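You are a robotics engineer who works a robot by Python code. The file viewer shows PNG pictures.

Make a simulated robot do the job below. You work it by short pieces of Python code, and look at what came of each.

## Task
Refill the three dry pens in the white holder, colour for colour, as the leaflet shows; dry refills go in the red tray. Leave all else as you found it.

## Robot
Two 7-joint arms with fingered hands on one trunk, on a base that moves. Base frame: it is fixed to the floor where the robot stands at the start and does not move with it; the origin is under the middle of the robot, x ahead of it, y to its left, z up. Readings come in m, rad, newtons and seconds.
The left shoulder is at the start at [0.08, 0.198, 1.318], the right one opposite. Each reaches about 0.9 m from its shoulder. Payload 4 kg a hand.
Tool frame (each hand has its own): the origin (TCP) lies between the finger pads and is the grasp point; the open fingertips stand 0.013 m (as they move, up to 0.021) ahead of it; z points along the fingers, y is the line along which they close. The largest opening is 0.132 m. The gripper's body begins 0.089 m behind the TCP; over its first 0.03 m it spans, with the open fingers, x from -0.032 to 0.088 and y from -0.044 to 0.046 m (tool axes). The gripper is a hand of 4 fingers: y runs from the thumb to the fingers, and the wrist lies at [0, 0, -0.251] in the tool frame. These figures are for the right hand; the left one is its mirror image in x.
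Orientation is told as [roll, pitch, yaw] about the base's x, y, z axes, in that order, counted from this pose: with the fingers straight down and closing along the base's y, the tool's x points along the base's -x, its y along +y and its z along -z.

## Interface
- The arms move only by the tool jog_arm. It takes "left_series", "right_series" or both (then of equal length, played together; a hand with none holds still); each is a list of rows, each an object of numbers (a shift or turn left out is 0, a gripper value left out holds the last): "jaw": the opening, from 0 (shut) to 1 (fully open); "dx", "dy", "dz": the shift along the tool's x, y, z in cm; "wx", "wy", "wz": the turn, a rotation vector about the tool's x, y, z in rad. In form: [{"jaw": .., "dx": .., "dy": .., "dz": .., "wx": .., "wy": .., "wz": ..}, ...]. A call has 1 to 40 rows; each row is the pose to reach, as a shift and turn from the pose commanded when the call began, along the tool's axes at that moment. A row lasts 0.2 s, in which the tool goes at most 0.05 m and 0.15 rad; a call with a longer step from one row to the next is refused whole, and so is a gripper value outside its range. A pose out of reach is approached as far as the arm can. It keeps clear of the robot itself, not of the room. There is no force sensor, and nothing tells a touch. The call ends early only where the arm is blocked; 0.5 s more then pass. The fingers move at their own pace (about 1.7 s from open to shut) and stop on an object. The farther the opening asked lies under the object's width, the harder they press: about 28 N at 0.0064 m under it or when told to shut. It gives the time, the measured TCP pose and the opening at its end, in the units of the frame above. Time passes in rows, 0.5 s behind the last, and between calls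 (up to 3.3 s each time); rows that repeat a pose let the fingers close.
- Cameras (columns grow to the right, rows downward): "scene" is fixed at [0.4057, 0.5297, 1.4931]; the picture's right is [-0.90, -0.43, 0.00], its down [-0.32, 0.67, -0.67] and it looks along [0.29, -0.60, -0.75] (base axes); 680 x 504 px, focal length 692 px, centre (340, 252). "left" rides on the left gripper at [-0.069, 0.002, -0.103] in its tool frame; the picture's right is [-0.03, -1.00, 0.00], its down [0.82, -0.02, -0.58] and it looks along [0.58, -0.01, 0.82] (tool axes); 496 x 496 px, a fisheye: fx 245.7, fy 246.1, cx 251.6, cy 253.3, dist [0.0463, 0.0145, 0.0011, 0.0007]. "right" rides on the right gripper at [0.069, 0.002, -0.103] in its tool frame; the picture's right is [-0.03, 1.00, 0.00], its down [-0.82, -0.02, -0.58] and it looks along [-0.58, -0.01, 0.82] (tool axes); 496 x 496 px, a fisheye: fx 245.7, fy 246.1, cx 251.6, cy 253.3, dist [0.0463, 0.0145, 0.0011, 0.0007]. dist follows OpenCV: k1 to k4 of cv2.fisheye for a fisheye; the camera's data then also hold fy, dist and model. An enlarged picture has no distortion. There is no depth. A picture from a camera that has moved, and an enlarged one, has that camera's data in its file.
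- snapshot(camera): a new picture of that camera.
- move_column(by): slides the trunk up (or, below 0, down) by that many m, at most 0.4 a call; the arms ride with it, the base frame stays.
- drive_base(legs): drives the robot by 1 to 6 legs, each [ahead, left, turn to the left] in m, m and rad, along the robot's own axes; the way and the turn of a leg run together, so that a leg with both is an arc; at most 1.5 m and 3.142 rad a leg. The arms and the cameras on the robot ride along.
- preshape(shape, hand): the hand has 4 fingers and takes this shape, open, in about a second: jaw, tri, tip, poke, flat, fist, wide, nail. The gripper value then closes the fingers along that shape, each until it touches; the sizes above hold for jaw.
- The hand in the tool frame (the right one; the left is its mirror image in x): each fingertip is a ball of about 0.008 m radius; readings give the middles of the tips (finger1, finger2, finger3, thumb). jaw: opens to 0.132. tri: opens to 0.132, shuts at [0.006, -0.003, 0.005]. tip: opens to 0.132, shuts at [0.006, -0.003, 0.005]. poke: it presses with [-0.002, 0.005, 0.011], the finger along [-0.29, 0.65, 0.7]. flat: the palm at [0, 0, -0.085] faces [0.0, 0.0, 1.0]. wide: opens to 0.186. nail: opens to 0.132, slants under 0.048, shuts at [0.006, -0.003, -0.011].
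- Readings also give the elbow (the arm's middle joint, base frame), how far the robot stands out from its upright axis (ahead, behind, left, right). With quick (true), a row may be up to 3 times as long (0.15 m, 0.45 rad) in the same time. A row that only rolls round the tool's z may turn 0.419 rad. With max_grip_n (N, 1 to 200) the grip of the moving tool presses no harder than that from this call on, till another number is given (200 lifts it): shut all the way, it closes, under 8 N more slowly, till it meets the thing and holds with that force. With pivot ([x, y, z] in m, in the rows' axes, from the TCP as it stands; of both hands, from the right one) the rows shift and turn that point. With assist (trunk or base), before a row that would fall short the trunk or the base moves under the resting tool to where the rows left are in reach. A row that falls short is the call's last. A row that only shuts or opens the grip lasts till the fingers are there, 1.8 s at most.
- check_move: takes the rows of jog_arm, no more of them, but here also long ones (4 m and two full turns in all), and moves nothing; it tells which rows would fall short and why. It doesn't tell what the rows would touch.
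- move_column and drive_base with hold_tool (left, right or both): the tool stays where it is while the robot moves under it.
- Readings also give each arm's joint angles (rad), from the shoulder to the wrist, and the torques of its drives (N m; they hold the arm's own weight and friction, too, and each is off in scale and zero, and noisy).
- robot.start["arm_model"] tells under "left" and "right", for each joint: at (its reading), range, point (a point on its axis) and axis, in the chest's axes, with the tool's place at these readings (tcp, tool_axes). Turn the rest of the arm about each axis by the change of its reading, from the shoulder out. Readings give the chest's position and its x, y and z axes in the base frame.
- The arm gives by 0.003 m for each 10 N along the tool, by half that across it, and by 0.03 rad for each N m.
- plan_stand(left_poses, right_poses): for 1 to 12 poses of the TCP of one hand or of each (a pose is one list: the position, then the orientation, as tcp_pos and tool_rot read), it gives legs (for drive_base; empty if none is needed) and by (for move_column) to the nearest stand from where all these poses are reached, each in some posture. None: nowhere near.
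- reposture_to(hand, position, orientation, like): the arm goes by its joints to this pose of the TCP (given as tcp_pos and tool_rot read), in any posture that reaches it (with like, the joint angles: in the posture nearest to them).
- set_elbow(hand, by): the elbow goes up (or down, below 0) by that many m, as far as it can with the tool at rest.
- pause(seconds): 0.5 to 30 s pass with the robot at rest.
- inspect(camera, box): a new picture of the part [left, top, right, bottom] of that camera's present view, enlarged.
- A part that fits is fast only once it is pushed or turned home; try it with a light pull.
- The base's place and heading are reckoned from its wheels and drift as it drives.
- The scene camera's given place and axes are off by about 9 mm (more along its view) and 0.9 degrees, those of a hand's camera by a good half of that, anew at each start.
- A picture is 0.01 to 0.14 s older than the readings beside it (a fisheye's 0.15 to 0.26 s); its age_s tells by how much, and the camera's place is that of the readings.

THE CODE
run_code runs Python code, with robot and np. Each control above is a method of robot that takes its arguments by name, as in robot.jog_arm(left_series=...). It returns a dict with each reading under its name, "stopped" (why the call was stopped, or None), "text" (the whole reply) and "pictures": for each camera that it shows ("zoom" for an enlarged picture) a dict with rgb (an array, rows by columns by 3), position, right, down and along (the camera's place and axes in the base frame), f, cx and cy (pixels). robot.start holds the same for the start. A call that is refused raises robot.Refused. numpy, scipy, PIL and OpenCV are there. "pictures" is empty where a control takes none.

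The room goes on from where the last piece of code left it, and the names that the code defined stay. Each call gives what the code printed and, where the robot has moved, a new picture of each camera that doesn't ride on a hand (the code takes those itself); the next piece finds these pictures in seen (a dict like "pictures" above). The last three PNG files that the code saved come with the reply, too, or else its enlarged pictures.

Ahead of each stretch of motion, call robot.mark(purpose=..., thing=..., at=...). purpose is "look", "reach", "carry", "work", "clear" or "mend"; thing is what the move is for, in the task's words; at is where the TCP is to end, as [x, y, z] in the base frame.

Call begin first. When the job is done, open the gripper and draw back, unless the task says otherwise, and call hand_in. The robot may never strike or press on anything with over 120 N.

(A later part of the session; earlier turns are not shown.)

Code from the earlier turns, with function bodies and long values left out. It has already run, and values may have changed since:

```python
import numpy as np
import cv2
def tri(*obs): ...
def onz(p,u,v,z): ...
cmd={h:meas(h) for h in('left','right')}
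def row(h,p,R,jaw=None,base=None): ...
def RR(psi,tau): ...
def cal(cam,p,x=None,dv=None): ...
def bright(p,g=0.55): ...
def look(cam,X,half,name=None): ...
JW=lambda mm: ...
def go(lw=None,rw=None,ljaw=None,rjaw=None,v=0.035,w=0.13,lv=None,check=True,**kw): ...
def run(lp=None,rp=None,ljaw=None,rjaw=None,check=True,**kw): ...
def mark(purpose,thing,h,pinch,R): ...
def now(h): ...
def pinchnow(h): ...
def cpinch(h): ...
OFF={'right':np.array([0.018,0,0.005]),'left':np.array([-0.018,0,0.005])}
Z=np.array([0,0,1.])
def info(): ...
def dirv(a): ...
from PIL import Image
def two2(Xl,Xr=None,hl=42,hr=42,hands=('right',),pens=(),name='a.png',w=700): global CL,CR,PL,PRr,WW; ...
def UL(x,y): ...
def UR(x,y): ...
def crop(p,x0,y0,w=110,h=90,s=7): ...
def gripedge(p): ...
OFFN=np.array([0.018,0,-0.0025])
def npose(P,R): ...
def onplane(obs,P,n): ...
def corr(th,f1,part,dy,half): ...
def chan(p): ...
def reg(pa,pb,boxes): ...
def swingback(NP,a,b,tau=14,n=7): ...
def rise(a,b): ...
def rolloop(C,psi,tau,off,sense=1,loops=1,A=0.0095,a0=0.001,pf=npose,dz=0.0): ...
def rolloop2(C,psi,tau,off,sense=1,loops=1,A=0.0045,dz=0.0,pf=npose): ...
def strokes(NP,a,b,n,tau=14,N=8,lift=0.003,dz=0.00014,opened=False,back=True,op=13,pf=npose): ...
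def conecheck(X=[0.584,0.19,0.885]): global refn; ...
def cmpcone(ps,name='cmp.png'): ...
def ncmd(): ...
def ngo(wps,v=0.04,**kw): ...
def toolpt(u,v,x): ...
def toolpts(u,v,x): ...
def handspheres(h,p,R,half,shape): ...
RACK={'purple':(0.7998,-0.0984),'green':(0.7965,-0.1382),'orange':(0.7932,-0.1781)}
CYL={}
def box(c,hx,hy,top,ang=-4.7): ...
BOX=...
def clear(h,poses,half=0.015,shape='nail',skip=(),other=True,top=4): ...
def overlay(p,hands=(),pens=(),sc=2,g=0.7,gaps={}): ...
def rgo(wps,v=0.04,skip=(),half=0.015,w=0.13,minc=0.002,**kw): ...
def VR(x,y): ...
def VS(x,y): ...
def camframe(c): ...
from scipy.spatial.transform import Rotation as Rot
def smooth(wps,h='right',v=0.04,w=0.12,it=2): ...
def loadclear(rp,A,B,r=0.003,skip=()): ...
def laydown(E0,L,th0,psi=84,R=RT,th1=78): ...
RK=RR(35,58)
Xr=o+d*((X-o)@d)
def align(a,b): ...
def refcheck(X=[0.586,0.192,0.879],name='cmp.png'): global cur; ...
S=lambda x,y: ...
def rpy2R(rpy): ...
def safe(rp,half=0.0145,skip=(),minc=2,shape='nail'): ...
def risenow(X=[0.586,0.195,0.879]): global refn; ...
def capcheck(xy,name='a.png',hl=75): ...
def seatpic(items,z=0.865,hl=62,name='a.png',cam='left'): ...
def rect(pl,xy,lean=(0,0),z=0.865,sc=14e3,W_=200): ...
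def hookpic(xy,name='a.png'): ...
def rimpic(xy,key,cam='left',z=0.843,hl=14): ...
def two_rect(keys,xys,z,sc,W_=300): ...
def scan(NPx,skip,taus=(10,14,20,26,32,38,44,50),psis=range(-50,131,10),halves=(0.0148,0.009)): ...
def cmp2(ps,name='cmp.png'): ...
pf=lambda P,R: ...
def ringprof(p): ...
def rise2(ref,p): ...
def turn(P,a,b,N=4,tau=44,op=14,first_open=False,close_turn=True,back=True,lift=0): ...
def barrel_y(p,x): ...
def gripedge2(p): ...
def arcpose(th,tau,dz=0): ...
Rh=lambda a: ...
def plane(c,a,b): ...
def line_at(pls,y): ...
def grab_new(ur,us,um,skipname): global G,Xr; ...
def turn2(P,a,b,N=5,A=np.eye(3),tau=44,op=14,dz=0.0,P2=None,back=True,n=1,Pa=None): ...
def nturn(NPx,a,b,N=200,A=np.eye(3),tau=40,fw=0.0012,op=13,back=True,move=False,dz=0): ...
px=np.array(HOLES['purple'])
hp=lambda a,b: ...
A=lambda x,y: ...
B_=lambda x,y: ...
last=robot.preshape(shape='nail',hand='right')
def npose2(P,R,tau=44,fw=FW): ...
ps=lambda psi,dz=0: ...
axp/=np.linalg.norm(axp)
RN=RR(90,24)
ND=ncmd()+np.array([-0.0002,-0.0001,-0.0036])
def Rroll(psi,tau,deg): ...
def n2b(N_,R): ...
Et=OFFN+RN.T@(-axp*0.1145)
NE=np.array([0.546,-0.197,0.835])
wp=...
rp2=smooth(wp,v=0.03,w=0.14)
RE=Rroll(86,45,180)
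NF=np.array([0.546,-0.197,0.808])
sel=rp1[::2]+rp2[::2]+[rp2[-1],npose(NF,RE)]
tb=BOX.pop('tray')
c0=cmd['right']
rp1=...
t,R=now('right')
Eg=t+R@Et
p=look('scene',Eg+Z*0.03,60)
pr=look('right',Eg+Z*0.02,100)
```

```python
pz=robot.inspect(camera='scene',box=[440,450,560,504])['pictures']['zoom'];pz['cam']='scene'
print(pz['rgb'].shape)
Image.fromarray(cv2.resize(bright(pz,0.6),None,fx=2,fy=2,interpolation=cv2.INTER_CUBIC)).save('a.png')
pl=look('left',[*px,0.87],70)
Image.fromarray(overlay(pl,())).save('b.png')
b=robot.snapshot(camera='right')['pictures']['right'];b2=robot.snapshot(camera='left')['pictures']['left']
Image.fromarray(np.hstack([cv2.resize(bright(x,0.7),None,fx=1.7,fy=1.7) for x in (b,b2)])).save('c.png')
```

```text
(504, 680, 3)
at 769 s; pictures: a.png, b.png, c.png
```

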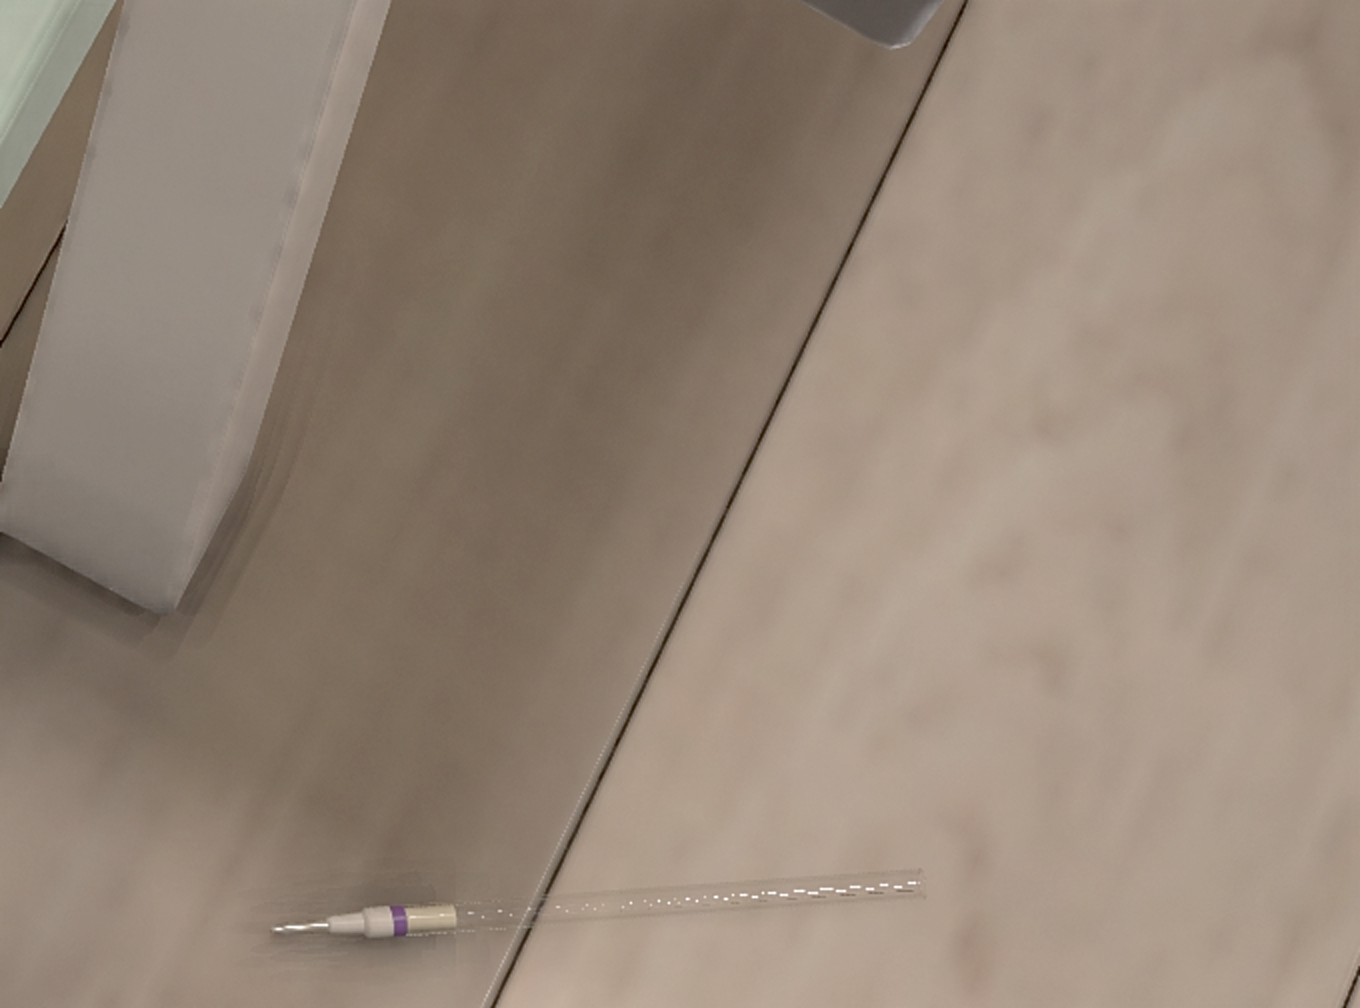

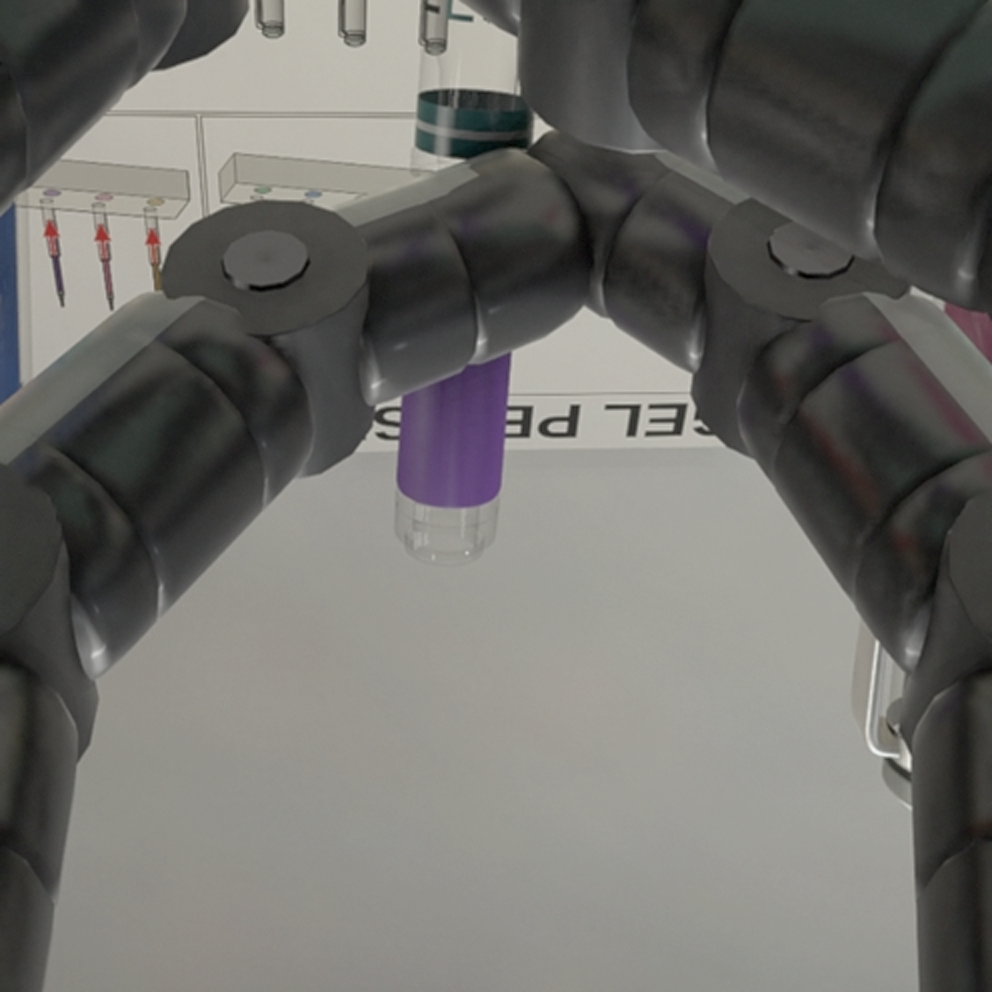

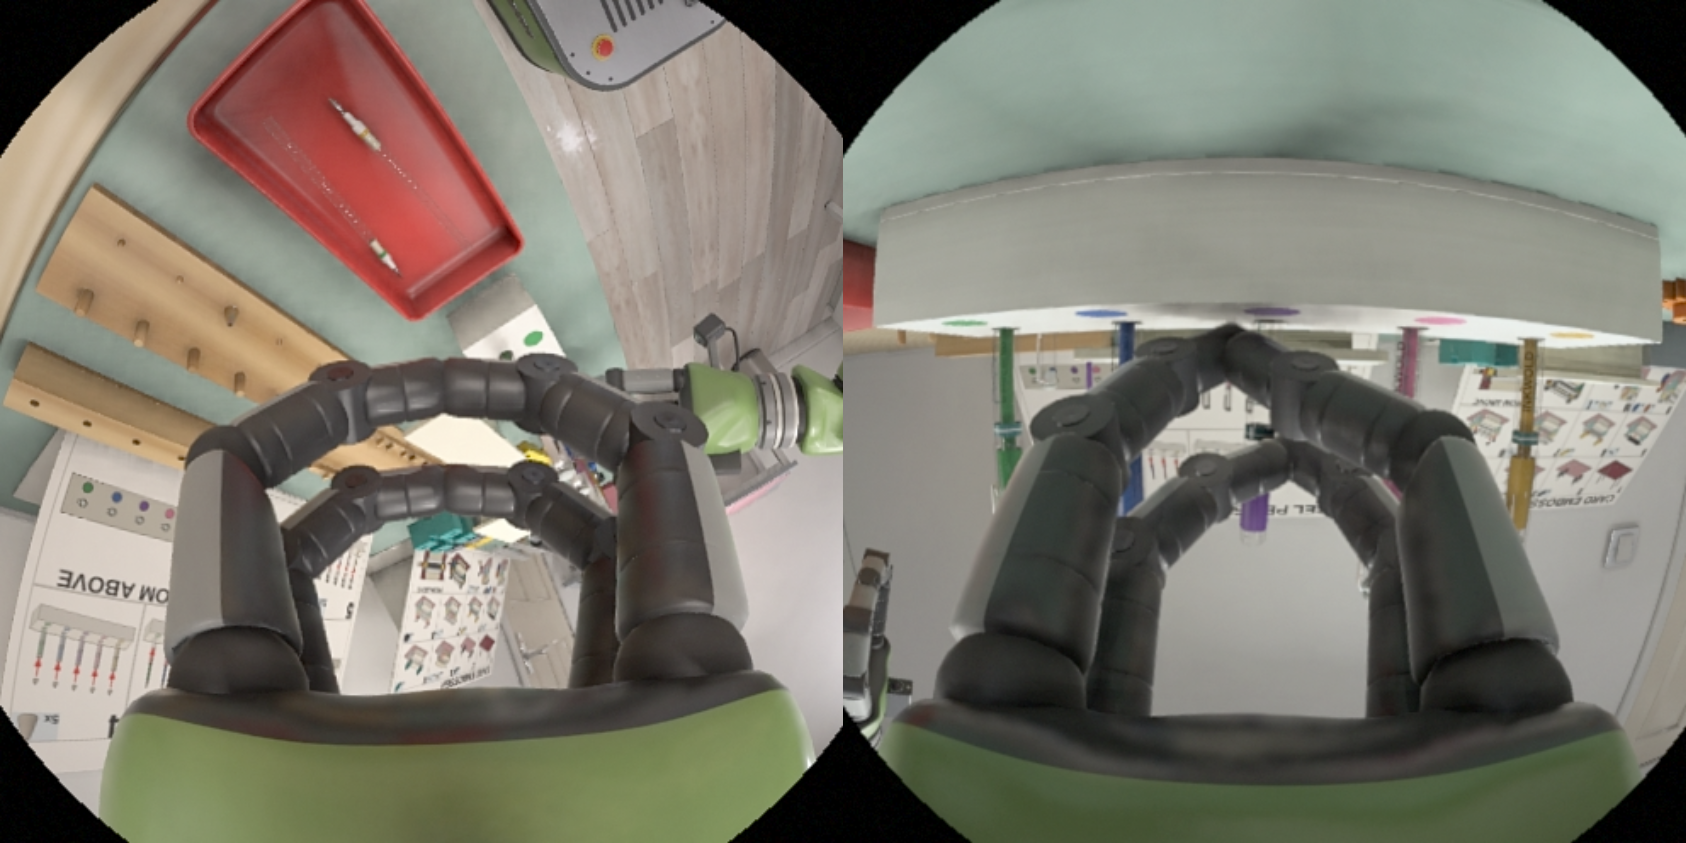

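```python
cs=cal('scene',pz)
F_tip=onz(cs,272/2,930/2,0.003);F_tail=onz(cs,925/2,883/2,0.003);F_col=onz(cs,400/2,920/2,0.003)
print(F_tip,F_col,F_tail,np.linalg.norm(F_tip-F_tail))
print('leg corners',onz(cs,175/2,613/2,0),onz(cs,0,535/2,0),onz(cs,248/2,470/2,0))
print({k:v for k,v in last.items() if k not in('pictures','text')})
print(robot.start['text'][:1500])
pz2=robot.inspect(camera='scene',box=[440,450,560,504])['pictures']['zoom']
print(np.abs(pz2['rgb'].astype(int)-pz['rgb']).mean())
Image.fromarray(cv2.resize(bright(robot.snapshot(camera='scene')['pictures']['scene'],0.6),None,fx=2,fy=2,interpolation=cv2.INTER_CUBIC)).save('a.png')
```

```text
[ 0.4416 -0.1555  0.003 ] [ 0.42   -0.1684  0.003 ] [ 0.331  -0.2209  0.003 ] 0.12843249536245782
leg corners [ 0.4807 -0.2098  0.    ] [ 0.5179 -0.2097 -0.    ] [ 0.478  -0.2451  0.    ]
{'stopped': None, 'time': 764.4, 'left_tcp_pos': [0.5526, 0.0906, 0.8314], 'left_tool_rot': [0.005, 1.084, 3.067], 'left_finger_gap': 0.0, 'left_shape': 'tip', 'left_fingertips': [[-0.0178, 0.0087, 0.0082], [0.0183, -0.0033, 0.0009], [0.0189, -0.0108, 0.0061], [-0.0188, 0.0034, 0.0013]], 'left_joint angles': [-0.339, -0.653, 0.834, 1.306, -0.382, -0.546, -0.834], 'left_joint torques': [-1.97, 5.82, 15.37, 11.18, 0.04, 1.65, -0.27], 'left_elbow': [0.0465, 0.2082, 1.0113], 'right_tcp_pos': [0.5606, -0.1512, 0.9176], 'right_tool_rot': [0.274, -0.365, 0.833], 'right_finger_gap': 0.0, 'right_shape': 'nail', 'right_fingertips': [[0.0172, 0.0036, -0.0111], [-0.0173, 0.005, -0.0125], [-0.018, -0.0052, -0.0106], [0.0189, -0.0039, -0.0106]], 'right_joint angles': [0.134, -0.003, 1.262, 0.52, 1.262, -2.236, -1.691], 'right_joint torques': [-0.2, 14.98, 12.73, 6.72, 0.45, 0.35, -0.05], 'right_elbow': [0.2476, -0.2236, 1.1164], "right joints allow a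 turn about the tool's z of": [4.887, -1.92], 'trunk travel left (down, up)': [-0.71, 0.13], 'robot x, y, heading': [0.0005, -0.0003, -0.001], 'stands out': [0.623, 0.275, 0.302, 0.324], 'chest position': [0.0009, -0.0004, 1.302], 'chest axes': [[1.0, 0.0, -0.0004], [0.0, 1.0, -0.0004], [0.0004, 0.0004, 1.0]]}
time: 0.0
left_tcp_pos: [0.3711, 0.1123, 0.9234]
left_tool_rot: [-0.001, 0.0, -0.001]
left_finger_gap: 0.1321
left_shape: jaw
left_fingertips: [[-0.0178, 0.0741, 0.0049], [0.0181, 0.0743, 0.005], [0.0181, -0.0745, 0.0055], [-0.0181, -0.0743, 0.0047]]
left_joint angles: [-0.283, -0.792, 1.422, 1.349, 2.065, 2.616, -2.365]
left_joint torques: [-0.74, 3.77, 14.44, 8.93, 0.1, 0.04, -0.09]
left_elbow: [0.0905, 0.1953, 1.0868]
right_tcp_pos: [0.3694, -0.1225, 0.9684]
right_tool_rot: [-0.001, 0.001, 0.001]
right_finger_gap: 0.1321
right_shape: jaw
right_fingertips: [[0.0179, 0.0741, 0.0047], [-0.0175, 0.0739, 0.005], [-0.0184, -0.074, 0.0043], [0.0186, -0.074, 0.0054]]
right_joint angles: [-0.255, -0.869, 1.607, 1.323, 1.847, 2.861, 0.532]
right_joint torques: [-0.08, 5.46, 11.37, 6.37, 0.05, 0.01, -0.03]
right_elbow: [0.0927, -0.1985, 1.1088]
trunk travel left (down, up): [-0.727, 0.113]
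robot x, y, heading: [0.0005, -0.0003, -0.001]
stands out: [0.466, 0.275, 0.299, 0.296]
chest position: [0.003, -0.0006, 1.3177]
chest axes: [[1.0, 0.0, -0.001], [0.0, 1.0, 0.0], [0.001, 0.0, 1.0]]
0.8718234516028633
at 771 s; pictures: a.png
```

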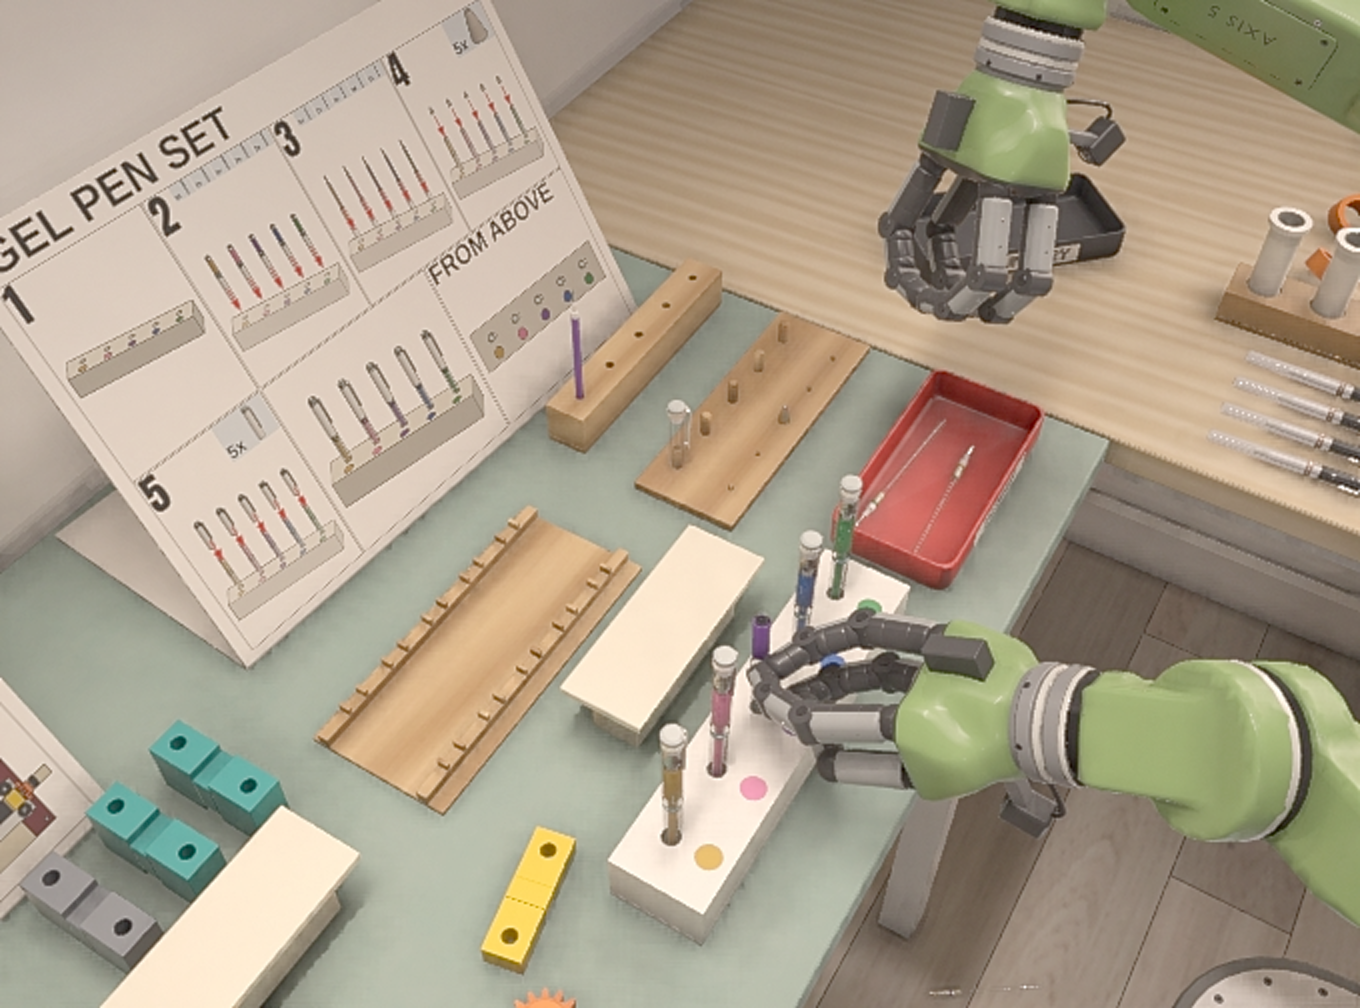

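```python
pz3=robot.inspect(camera='scene',box=[440,450,560,504])['pictures']['zoom']
Image.fromarray(np.vstack([cv2.resize(bright(x,0.6)[400:504,100:500],None,fx=3,fy=3,interpolation=cv2.INTER_CUBIC) for x in (pz,pz2,pz3)])).save('a.png')
```

```text
at 773 s; pictures: a.png
```

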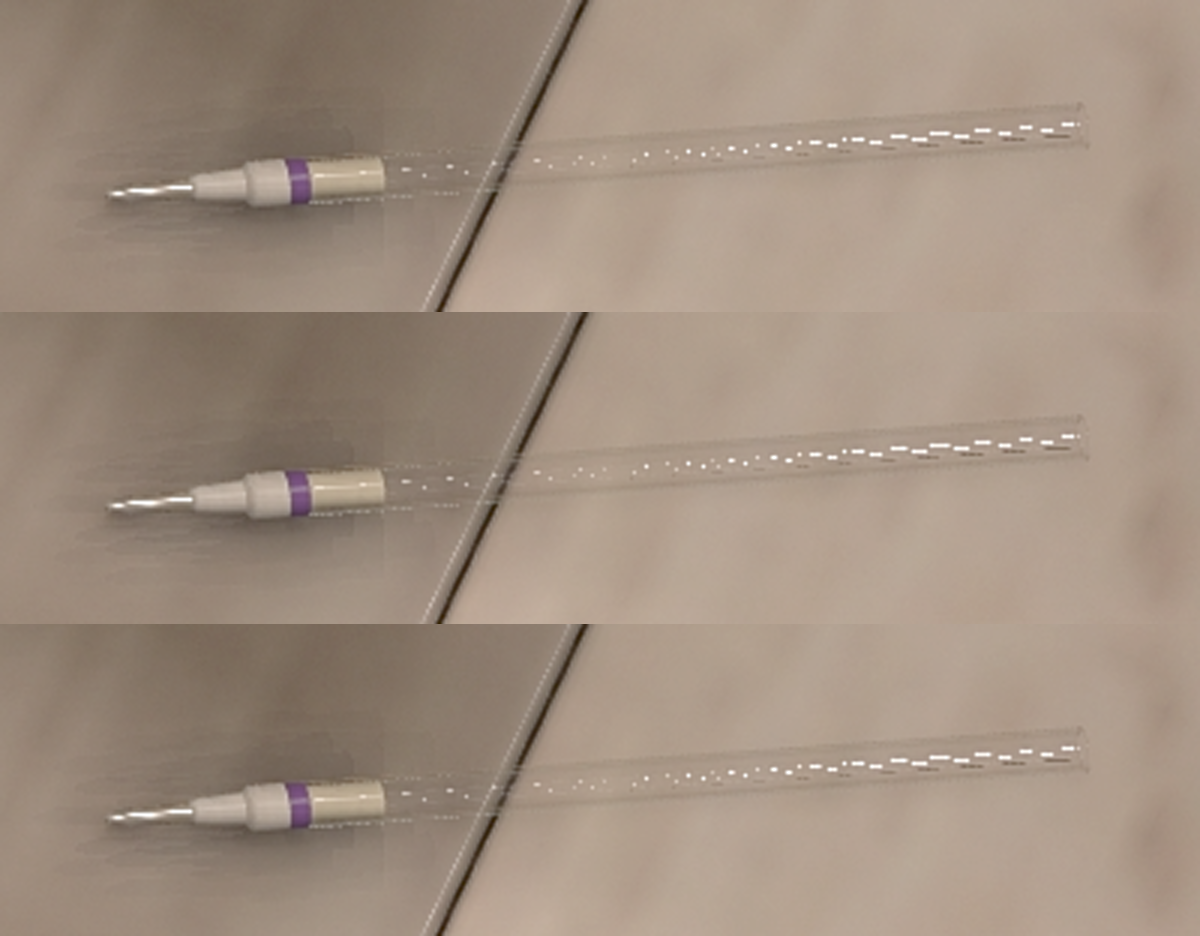

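```python
for k in ('tray wall','tray wall2','tray end','tray far'): BOX.pop(k,None)
G=np.r_[RACK['purple'],0.8725]+[-0.002,0.002,0];pre=G-dirv(35)*0.022+Z*0.006;Pr=cpinch('right')
rp=smooth([([0.70,-0.16,0.905],RR(40,52)),(pre,RK)],v=0.035)
safe(rp,half=0.014,skip=())
mark('reach','new purple refill in the rack','right',G,RK)
run(None,rp,rjaw=JW(12))
pr=look('right',G,70);a=overlay(pr,('right',))
p=look('scene',G,45);b=overlay(p,('right',))
Image.fromarray(np.hstack([a[:,146:846],b[:992,330:1030]])).save('a.png')
```

```text
9 rows; new purple 7(idleTnail,row 8); parked cap 48(workF0,row 7); rack 73(workTnail,row 8); P2 84(cam,row 8)
left t 776.0 pinch [0.5486 0.0909 0.8132] err [-3.   0.4 -0.3] [-0.002 -0.002  0.004] gap 0.0 tips y [0.0087, -0.0033, -0.0108, 0.0034]
right t 776.0 pinch [ 0.7794 -0.1103  0.8777] err [-0.3 -1.3 -0.8] [-0.006 -0.    -0.003] gap 0.0115 tips y [0.0146, 0.0143, -0.0148, -0.0145]
at 776 s; pictures: scene, a.png
```

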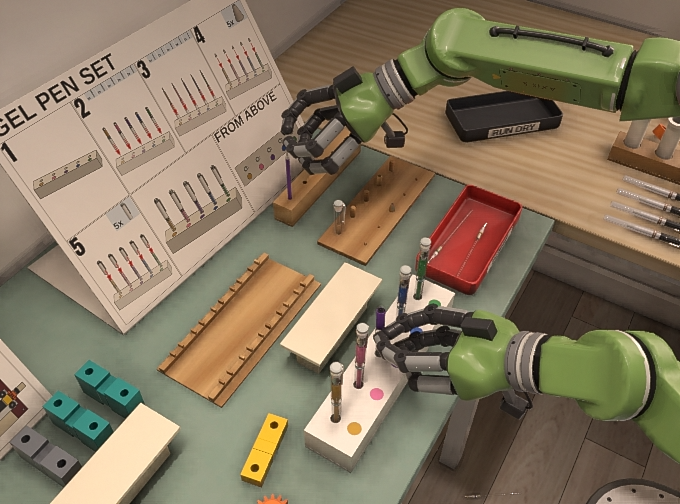

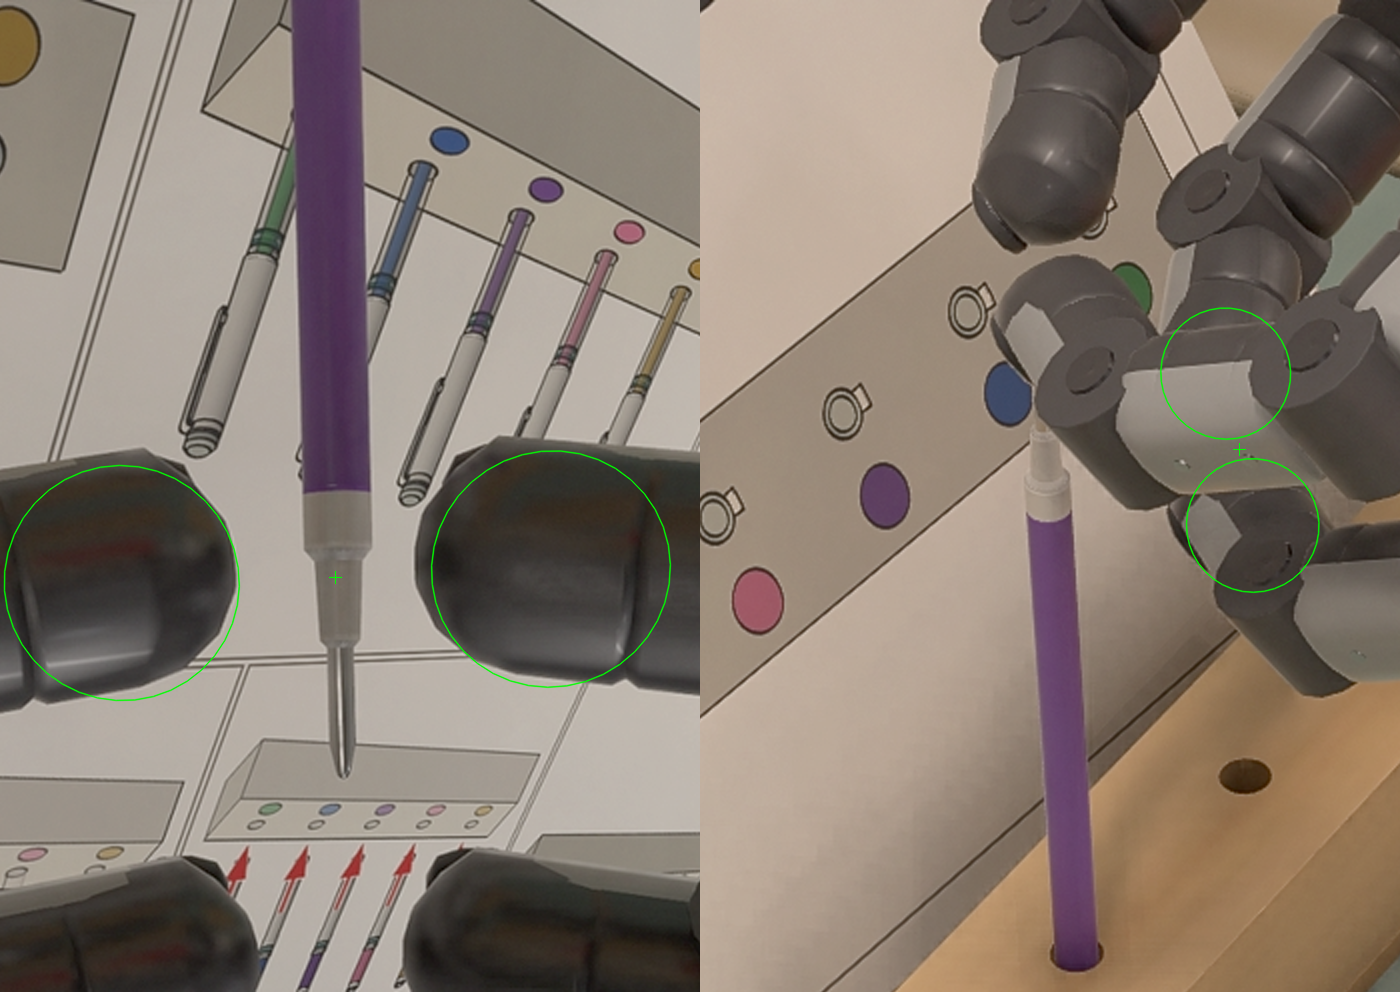

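```python
grab_new((337,518),(1047,500),(326,572),'new purple')
pr=look('right',Xr,70);a=overlay(pr,('right',))
p=look('scene',Xr,35);b=overlay(p,('right',))
Image.fromarray(np.hstack([a[:,146:846],b[:992,330:1030]])).save('a.png')
```

```text
[ 0.7987 -0.0966  0.8727] [0.0005, 0.0005]
[ 0.0178  0.0143 -0.0045]
4 rows; parked cap 51(workF1,row 0); rack 68(workFnail,row 3); P2 76(cam,row 3); P1 82(cam,row 3)
left t 777.3 pinch [0.5486 0.0909 0.8132] err [-3.   0.4 -0.3] [-0.002 -0.002  0.004] gap 0.0 tips y [0.0087, -0.0033, -0.0099, 0.0034]
right t 777.3 pinch [ 0.7989 -0.0947  0.8738] err [ 1.4 -0.  -0.3] [-0.006 -0.    -0.003] gap 0.0115 tips y [0.0146, 0.0143, -0.0148, -0.0145]
at 777 s; pictures: scene, a.png
```

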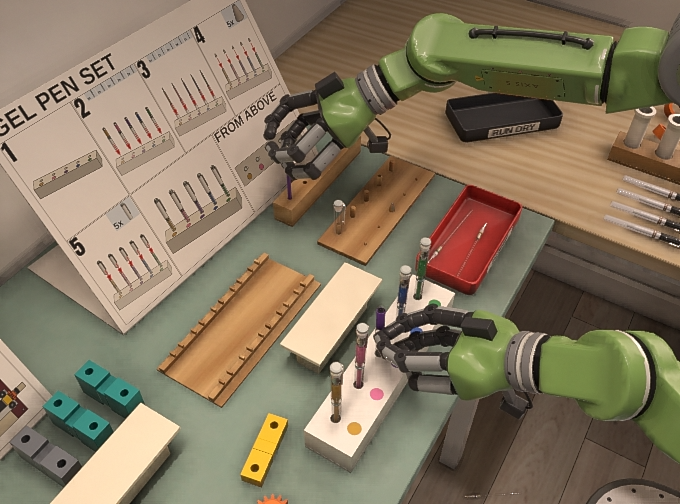

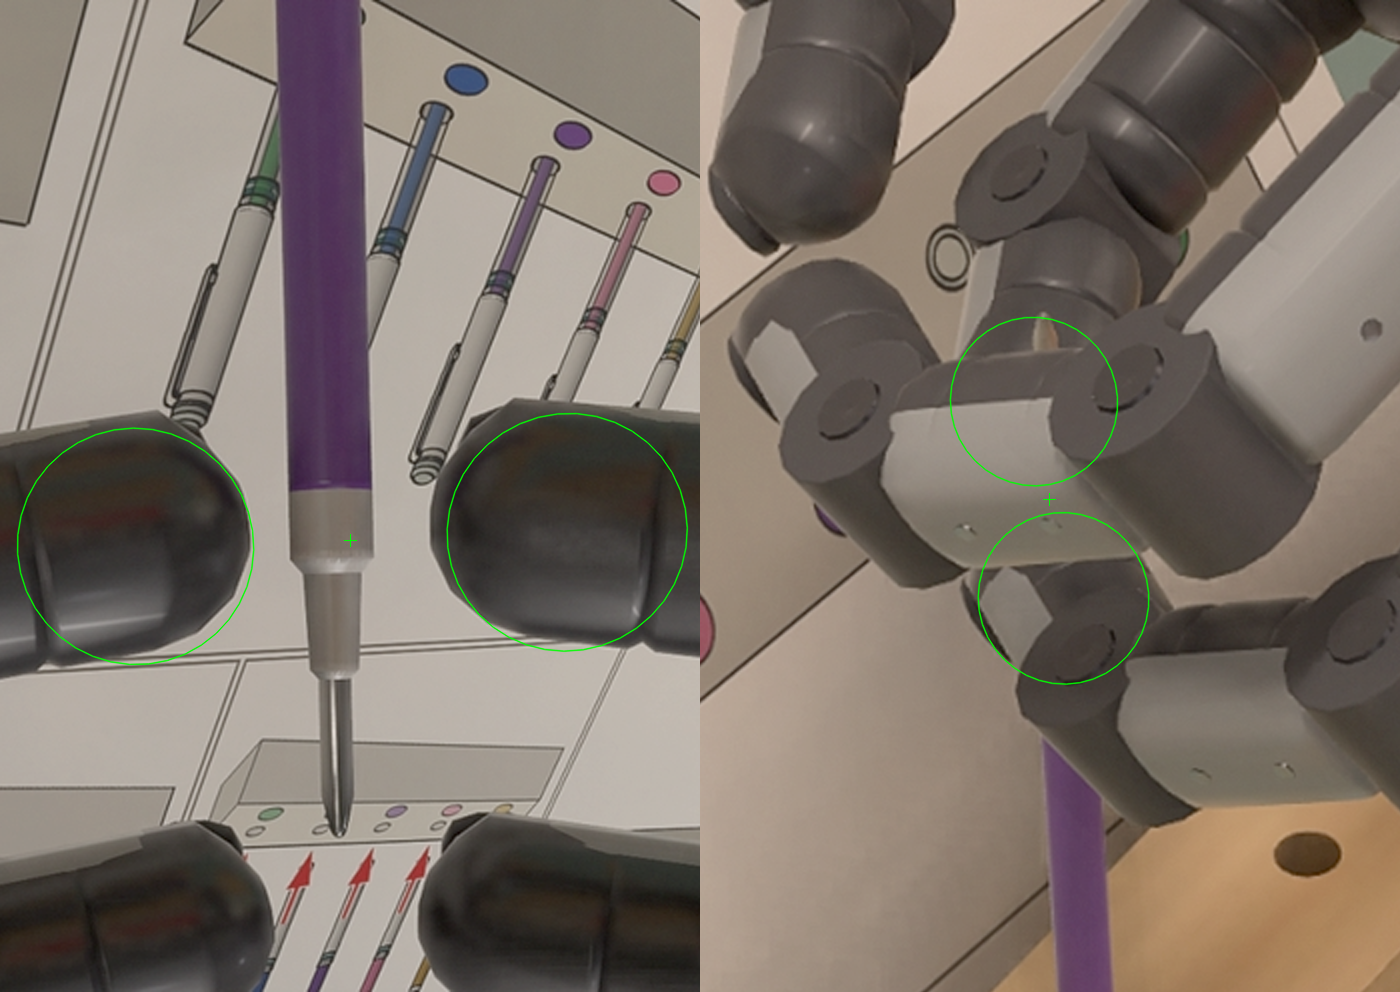

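```python
G=G-dirv(35)*0.0005-dirv(125)*0.0005-Z*0.0015
JG=JW(3.0)
run(None,[pf(G,RK)]*3,rjaw=[JW(12),JG,JG],max_grip_n=5)
CYL.pop('new purple')
M=np.array([0.5765,0.0878,0.8792])
RI=align(Z,axp)@RR(62,58)
mark('carry','new purple refill into the purple barrel','right',M+axp*0.012,RI)
run(None,[pf(G+Z*z,RK) for z in (0.004,0.012,0.024,0.038,0.05)],rjaw=JG)
X1=pinchnow('right')
pr=look('right',X1-Z*0.04,130);a=overlay(pr,('right',))
p=look('scene',X1-Z*0.05,55);b=overlay(p,('right',))
Image.fromarray(np.hstack([a[:,146:846],b[:992,330:1030]])).save('a.png')
for tau in (50,54,58):
    s=''
    for psi in range(40,121,10):
        c=min([clear('right',[pf(M+axp*0.0125,align(Z,axp)@RR(psi,tau))],hf,skip=('purple',),top=1) for hf in (0.0145,0.007)],key=lambda c:float(c.split('(')[0].split()[-1]))
        s+='%3d:%3d%s '%(psi,float(c.split('(')[0].split()[-1]),c[0])
    print(tau,s)
```

```text
left t 779.0 pinch [0.5486 0.0909 0.8132] err [-3.   0.4 -0.3] [-0.002 -0.002  0.004] gap 0.0 tips y [0.0087, -0.0033, -0.0111, 0.0034]
right t 779.0 pinch [ 0.7986 -0.0948  0.8717] err [ 1.2  0.6 -0.9] [-0.006 -0.    -0.003] gap 0.003 tips y [0.0081, 0.0068, -0.0066, -0.01]
left t 780.5 pinch [0.5486 0.0908 0.8132] err [-3.   0.3 -0.3] [-0.002 -0.002  0.004] gap 0.0 tips y [0.0087, -0.0033, -0.0104, 0.0038]
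right t 780.5 pinch [ 0.798  -0.0972  0.9231] err [ 0.6 -1.8  0.5] [-0.007 -0.001 -0.003] gap 0.0031 tips y [0.0089, 0.0088, -0.0083, -0.01]
50  40:  6b  50: 12b  60: 17p  70: 12g  80:  3g  90:  7g 100: 15b 110:  9b 120:  2b 
54  40:  4b  50: 10b  60: 17b  70: 10g  80:  0g  90:  5g 100: 14b 110:  8b 120:  0b 
58  40:  4b  50:  9b  60: 15g  70: 10g  80:  0g  90:  5g 100: 12b 110:  6b 120: -1b
at 780 s; pictures: scene, a.png
```

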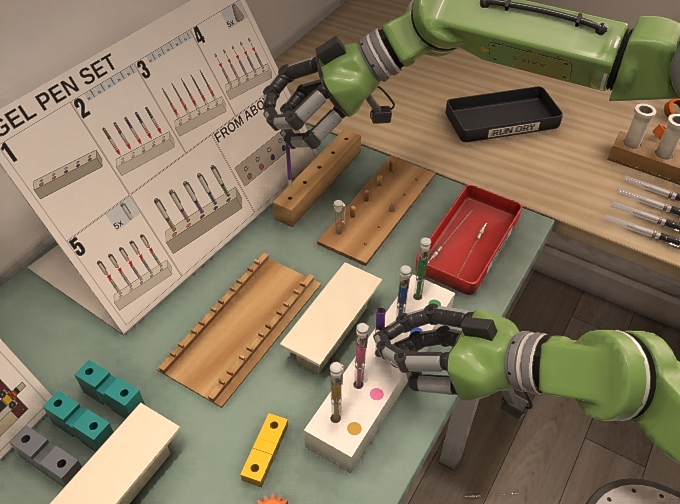

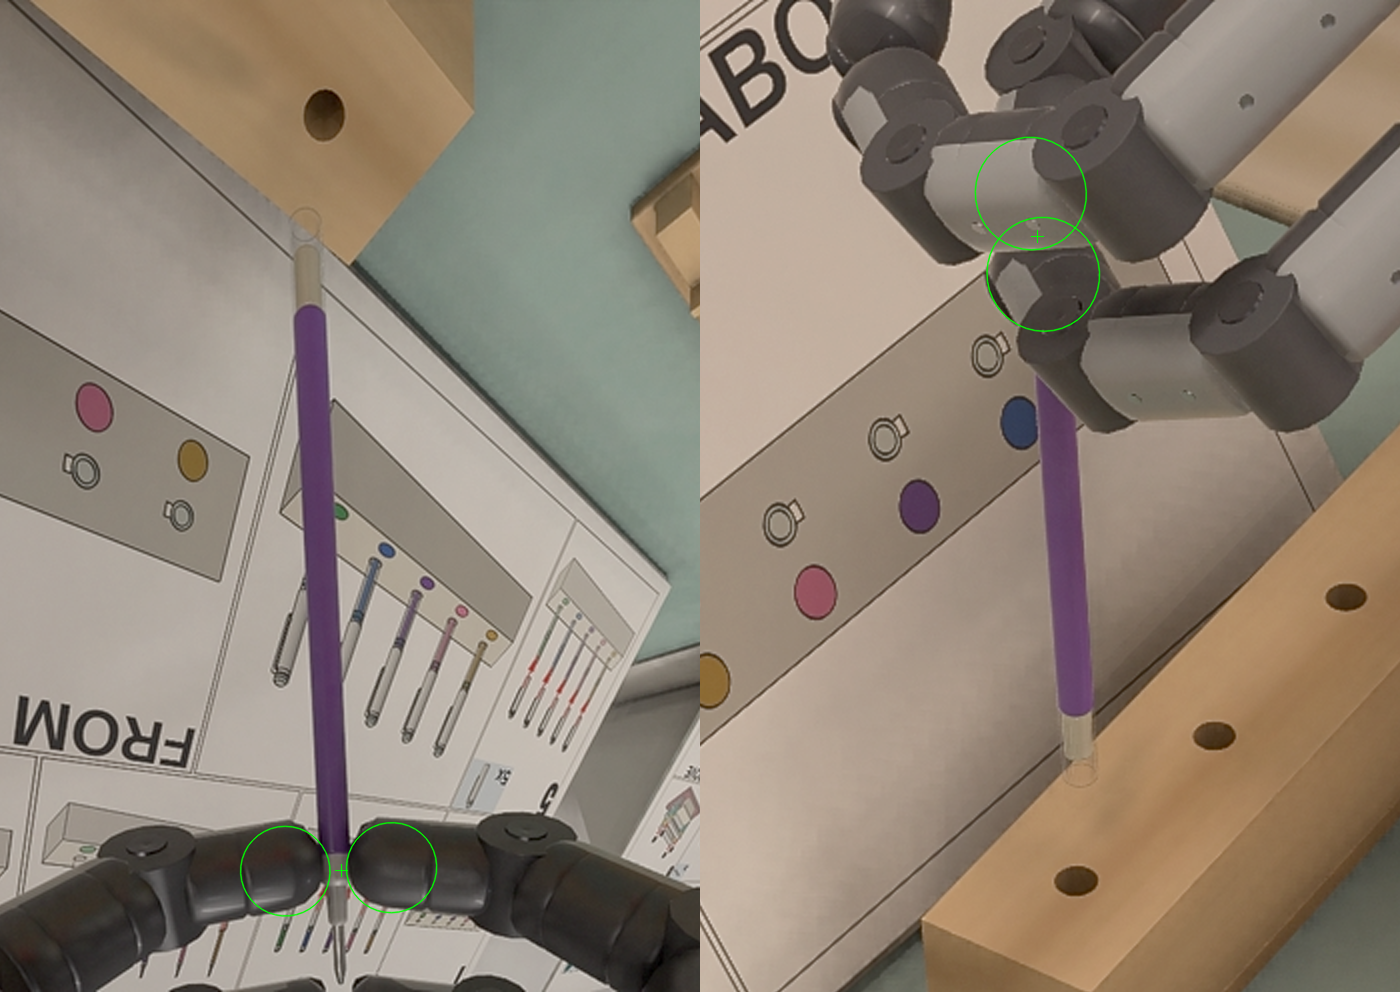

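```python
cr=cal('right',pr);cs=cal('scene',p)
E,res=tri((cr,(306+146)/2,223/2),(cs,(1080-700+330)/2,772/2));print(E,res,E-X1)
t,R=now('right');Et=R.T@(E-t);Kt=OFF['right']+R.T@(dirv(35)*0.0003)
RI=RR(60,58);RI=align(RI@(Kt-Et),axp)@RI
tgt=M+axp*0.006-RI@(Et-OFF['right']);print(tgt)
rp=smooth([([0.73,-0.03,0.99],RR(42,58)),(tgt+Z*0.025+[0.035,-0.012,0],RR(56,58)),(tgt+Z*0.008,RI),(tgt,RI)],v=0.033)
safe(rp,half=0.009,skip=('purple',));print(loadclear(rp,OFF['right'],Et,skip=('purple','purple clip')))
print(clear('right',[pf(M+axp*0.011,RI)],0.0145,skip=('purple',)))
run(None,rp,rjaw=JG)
two2(M+Z*0.003,hl=30,hr=24,hands=(),name='a.png')
```

```text
[ 0.799  -0.1003  0.8173] [0.0003, 0.0003] [ 0.0009 -0.0036 -0.1067]
[0.5816 0.0819 0.9917]
11 rows; other hand 75(workF1,row 10); green 84(cam,row 10); blue 86(workT0,row 10); green clip 87(cam,row 10)
[('rack', 25, 0), ('blue', 35, 9), ('pink clip', 38, 10), ('pink', 42, 10)]
green 12(palm,row 0); blue 16(workT2,row 0); blue clip 17(workT2,row 0); green clip 17(palm,row 0)
left t 783.2 pinch [0.5486 0.0909 0.8131] err [-3.   0.4 -0.4] [-0.002 -0.002  0.004] gap 0.0 tips y [0.0087, -0.0033, -0.0104, 0.0031]
right t 783.2 pinch [0.5818 0.0828 0.9918] err [0.3 0.8 0.1] [-0.001 -0.    -0.006] gap 0.0031 tips y [0.0089, 0.0088, -0.0083, -0.01]
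at 783 s; pictures: scene, a.png
```

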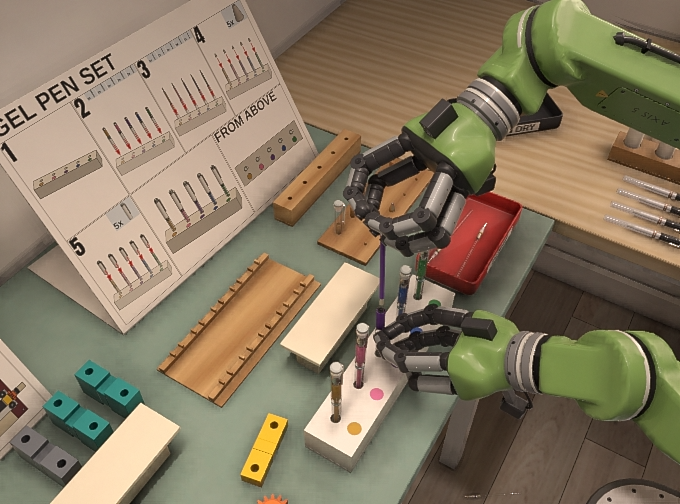

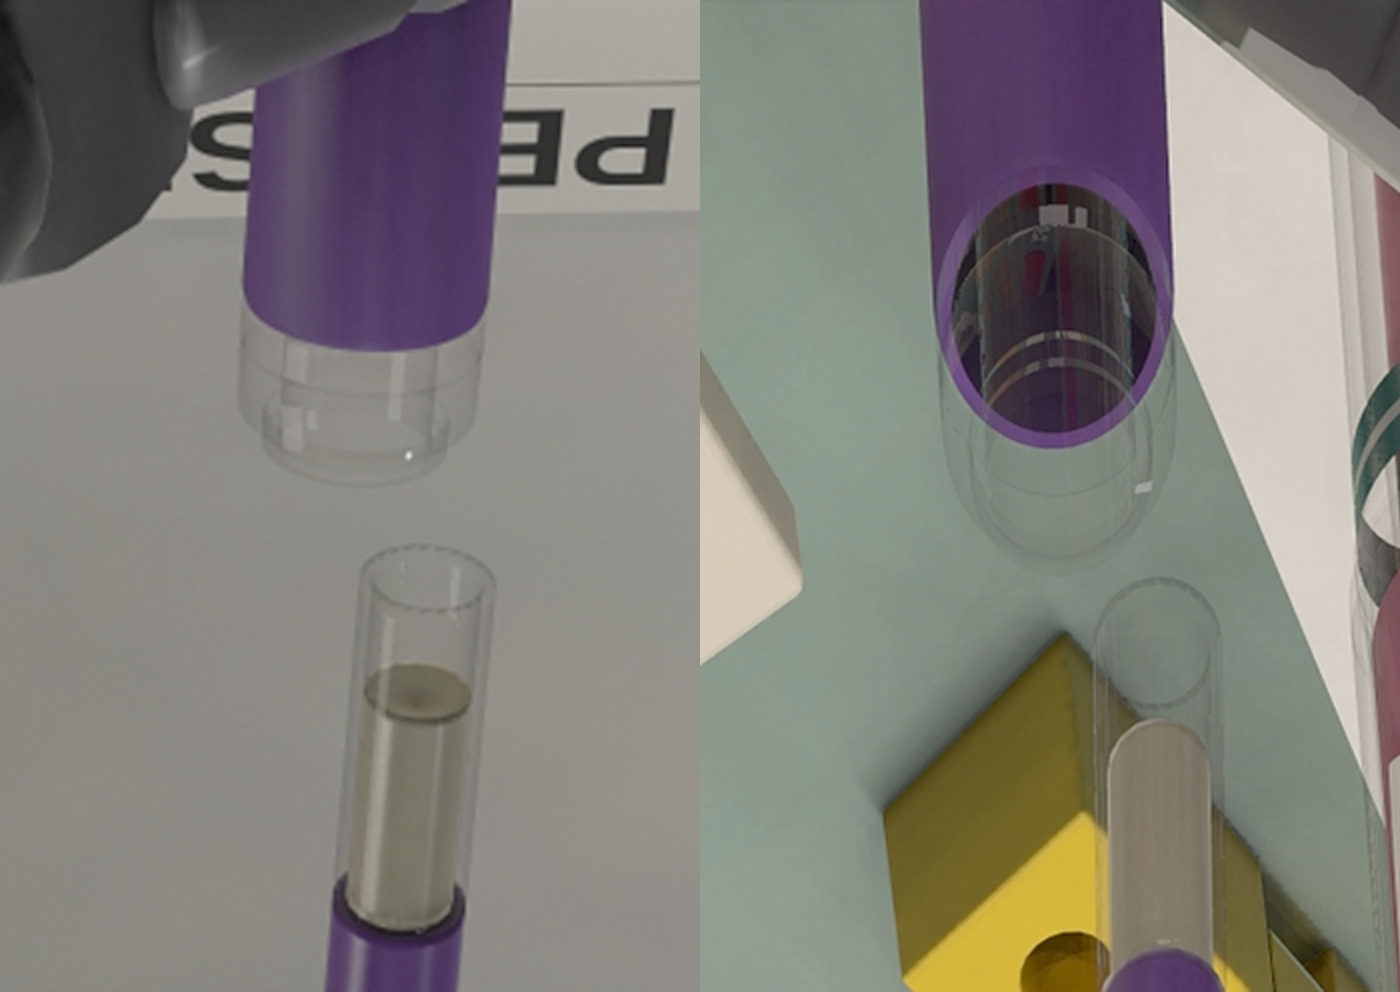

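```python
E,r1=tri(UL(428,577),UR(1158,642));M2,r2=tri(UL(355,446),UR(1062,478))
d=E-M2;h=d@axp;lat=d-h*axp;print(E,r1,M2,r2,h,lat)
M=M2.copy()
t,R=now('right');K=t+R@OFF['right'];print('refill axis',(K-E)/np.linalg.norm(K-E))
# swing the end about the pinch by half, shift by half
Rs=align(K-E,K-E+lat*0.6)
P=cpinch('right')-lat*0.4-axp*(h-0.003);RI=Rs@RI
go(None,[(P,RI),(P,RI)],rjaw=JG,v=0.002,max_grip_n=5)
two2(M+Z*0.002,hl=20,hr=20,hands=())
```

```text
[0.5737 0.0913 0.885 ] [0.0, 0.0] [0.5756 0.0878 0.8802] [0.0002, 0.0002] 0.0044986458239812364 [-0.0022  0.0036  0.0003]
refill axis [ 0.0711 -0.0778  0.9944]
left t 784.3 pinch [0.5485 0.0909 0.8132] err [-3.1  0.4 -0.3] [-0.002 -0.002  0.004] gap 0.0 tips y [0.0087, -0.0033, -0.0104, 0.0043]
right t 784.3 pinch [0.5813 0.0825 0.989 ] err [-1.   1.9 -1.2] [-0.005  0.003 -0.007] gap 0.0031 tips y [0.0089, 0.0088, -0.0083, -0.01]
at 784 s; pictures: scene, a.png
```

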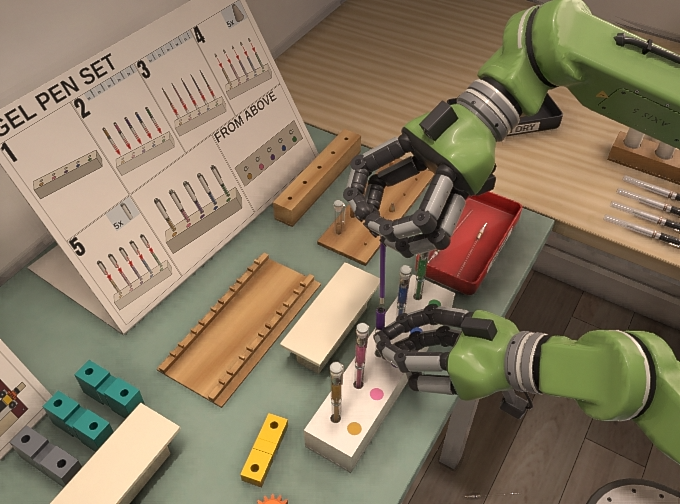

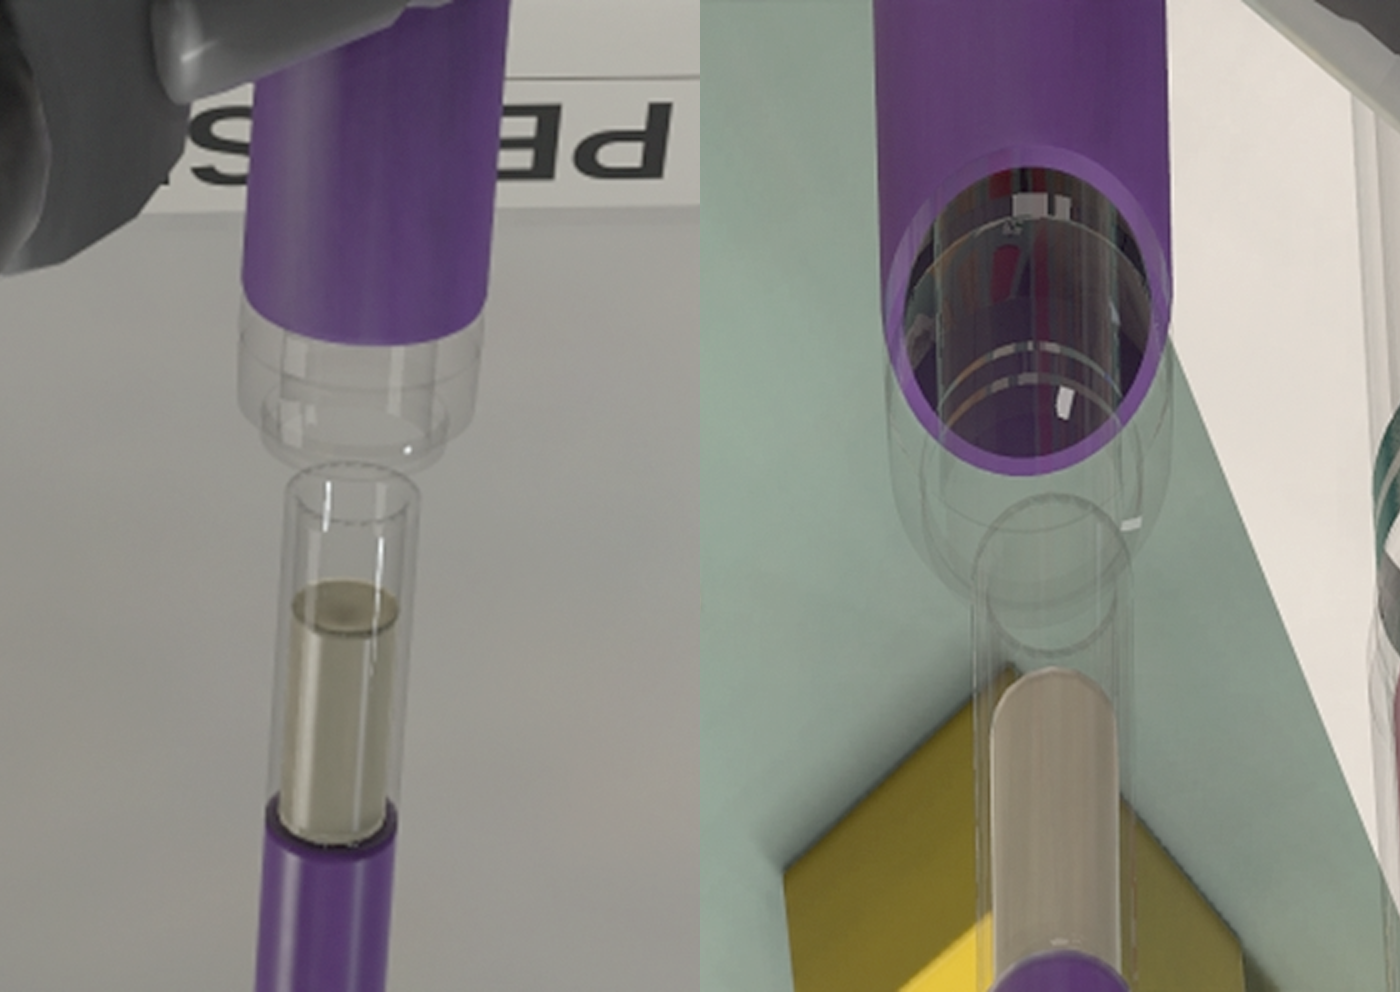

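```python
P=cpinch('right')+np.array([0.0006,-0.0001,0])
go(None,[(P-axp*0.0008,RI),(P-axp*0.004,RI),(P-axp*0.008,RI),(P-axp*0.013,RI)],rjaw=JG,v=0.005,max_grip_n=5)
print(pinchnow('right'))
two2(M+Z*0.002,hl=40,hr=40,hands=())
```

```text
left t 785.6 pinch [0.5486 0.0909 0.8131] err [-3.   0.4 -0.4] [-0.002 -0.002  0.004] gap 0.0 tips y [0.0087, -0.0033, -0.0104, 0.0043]
right t 785.6 pinch [0.5834 0.0822 0.9762] err [ 1.1  1.1 -1. ] [-0.004  0.004 -0.005] gap 0.0031 tips y [0.0089, 0.0088, -0.0083, -0.01]
[0.584  0.0821 0.9772]
at 786 s; pictures: scene, a.png
```

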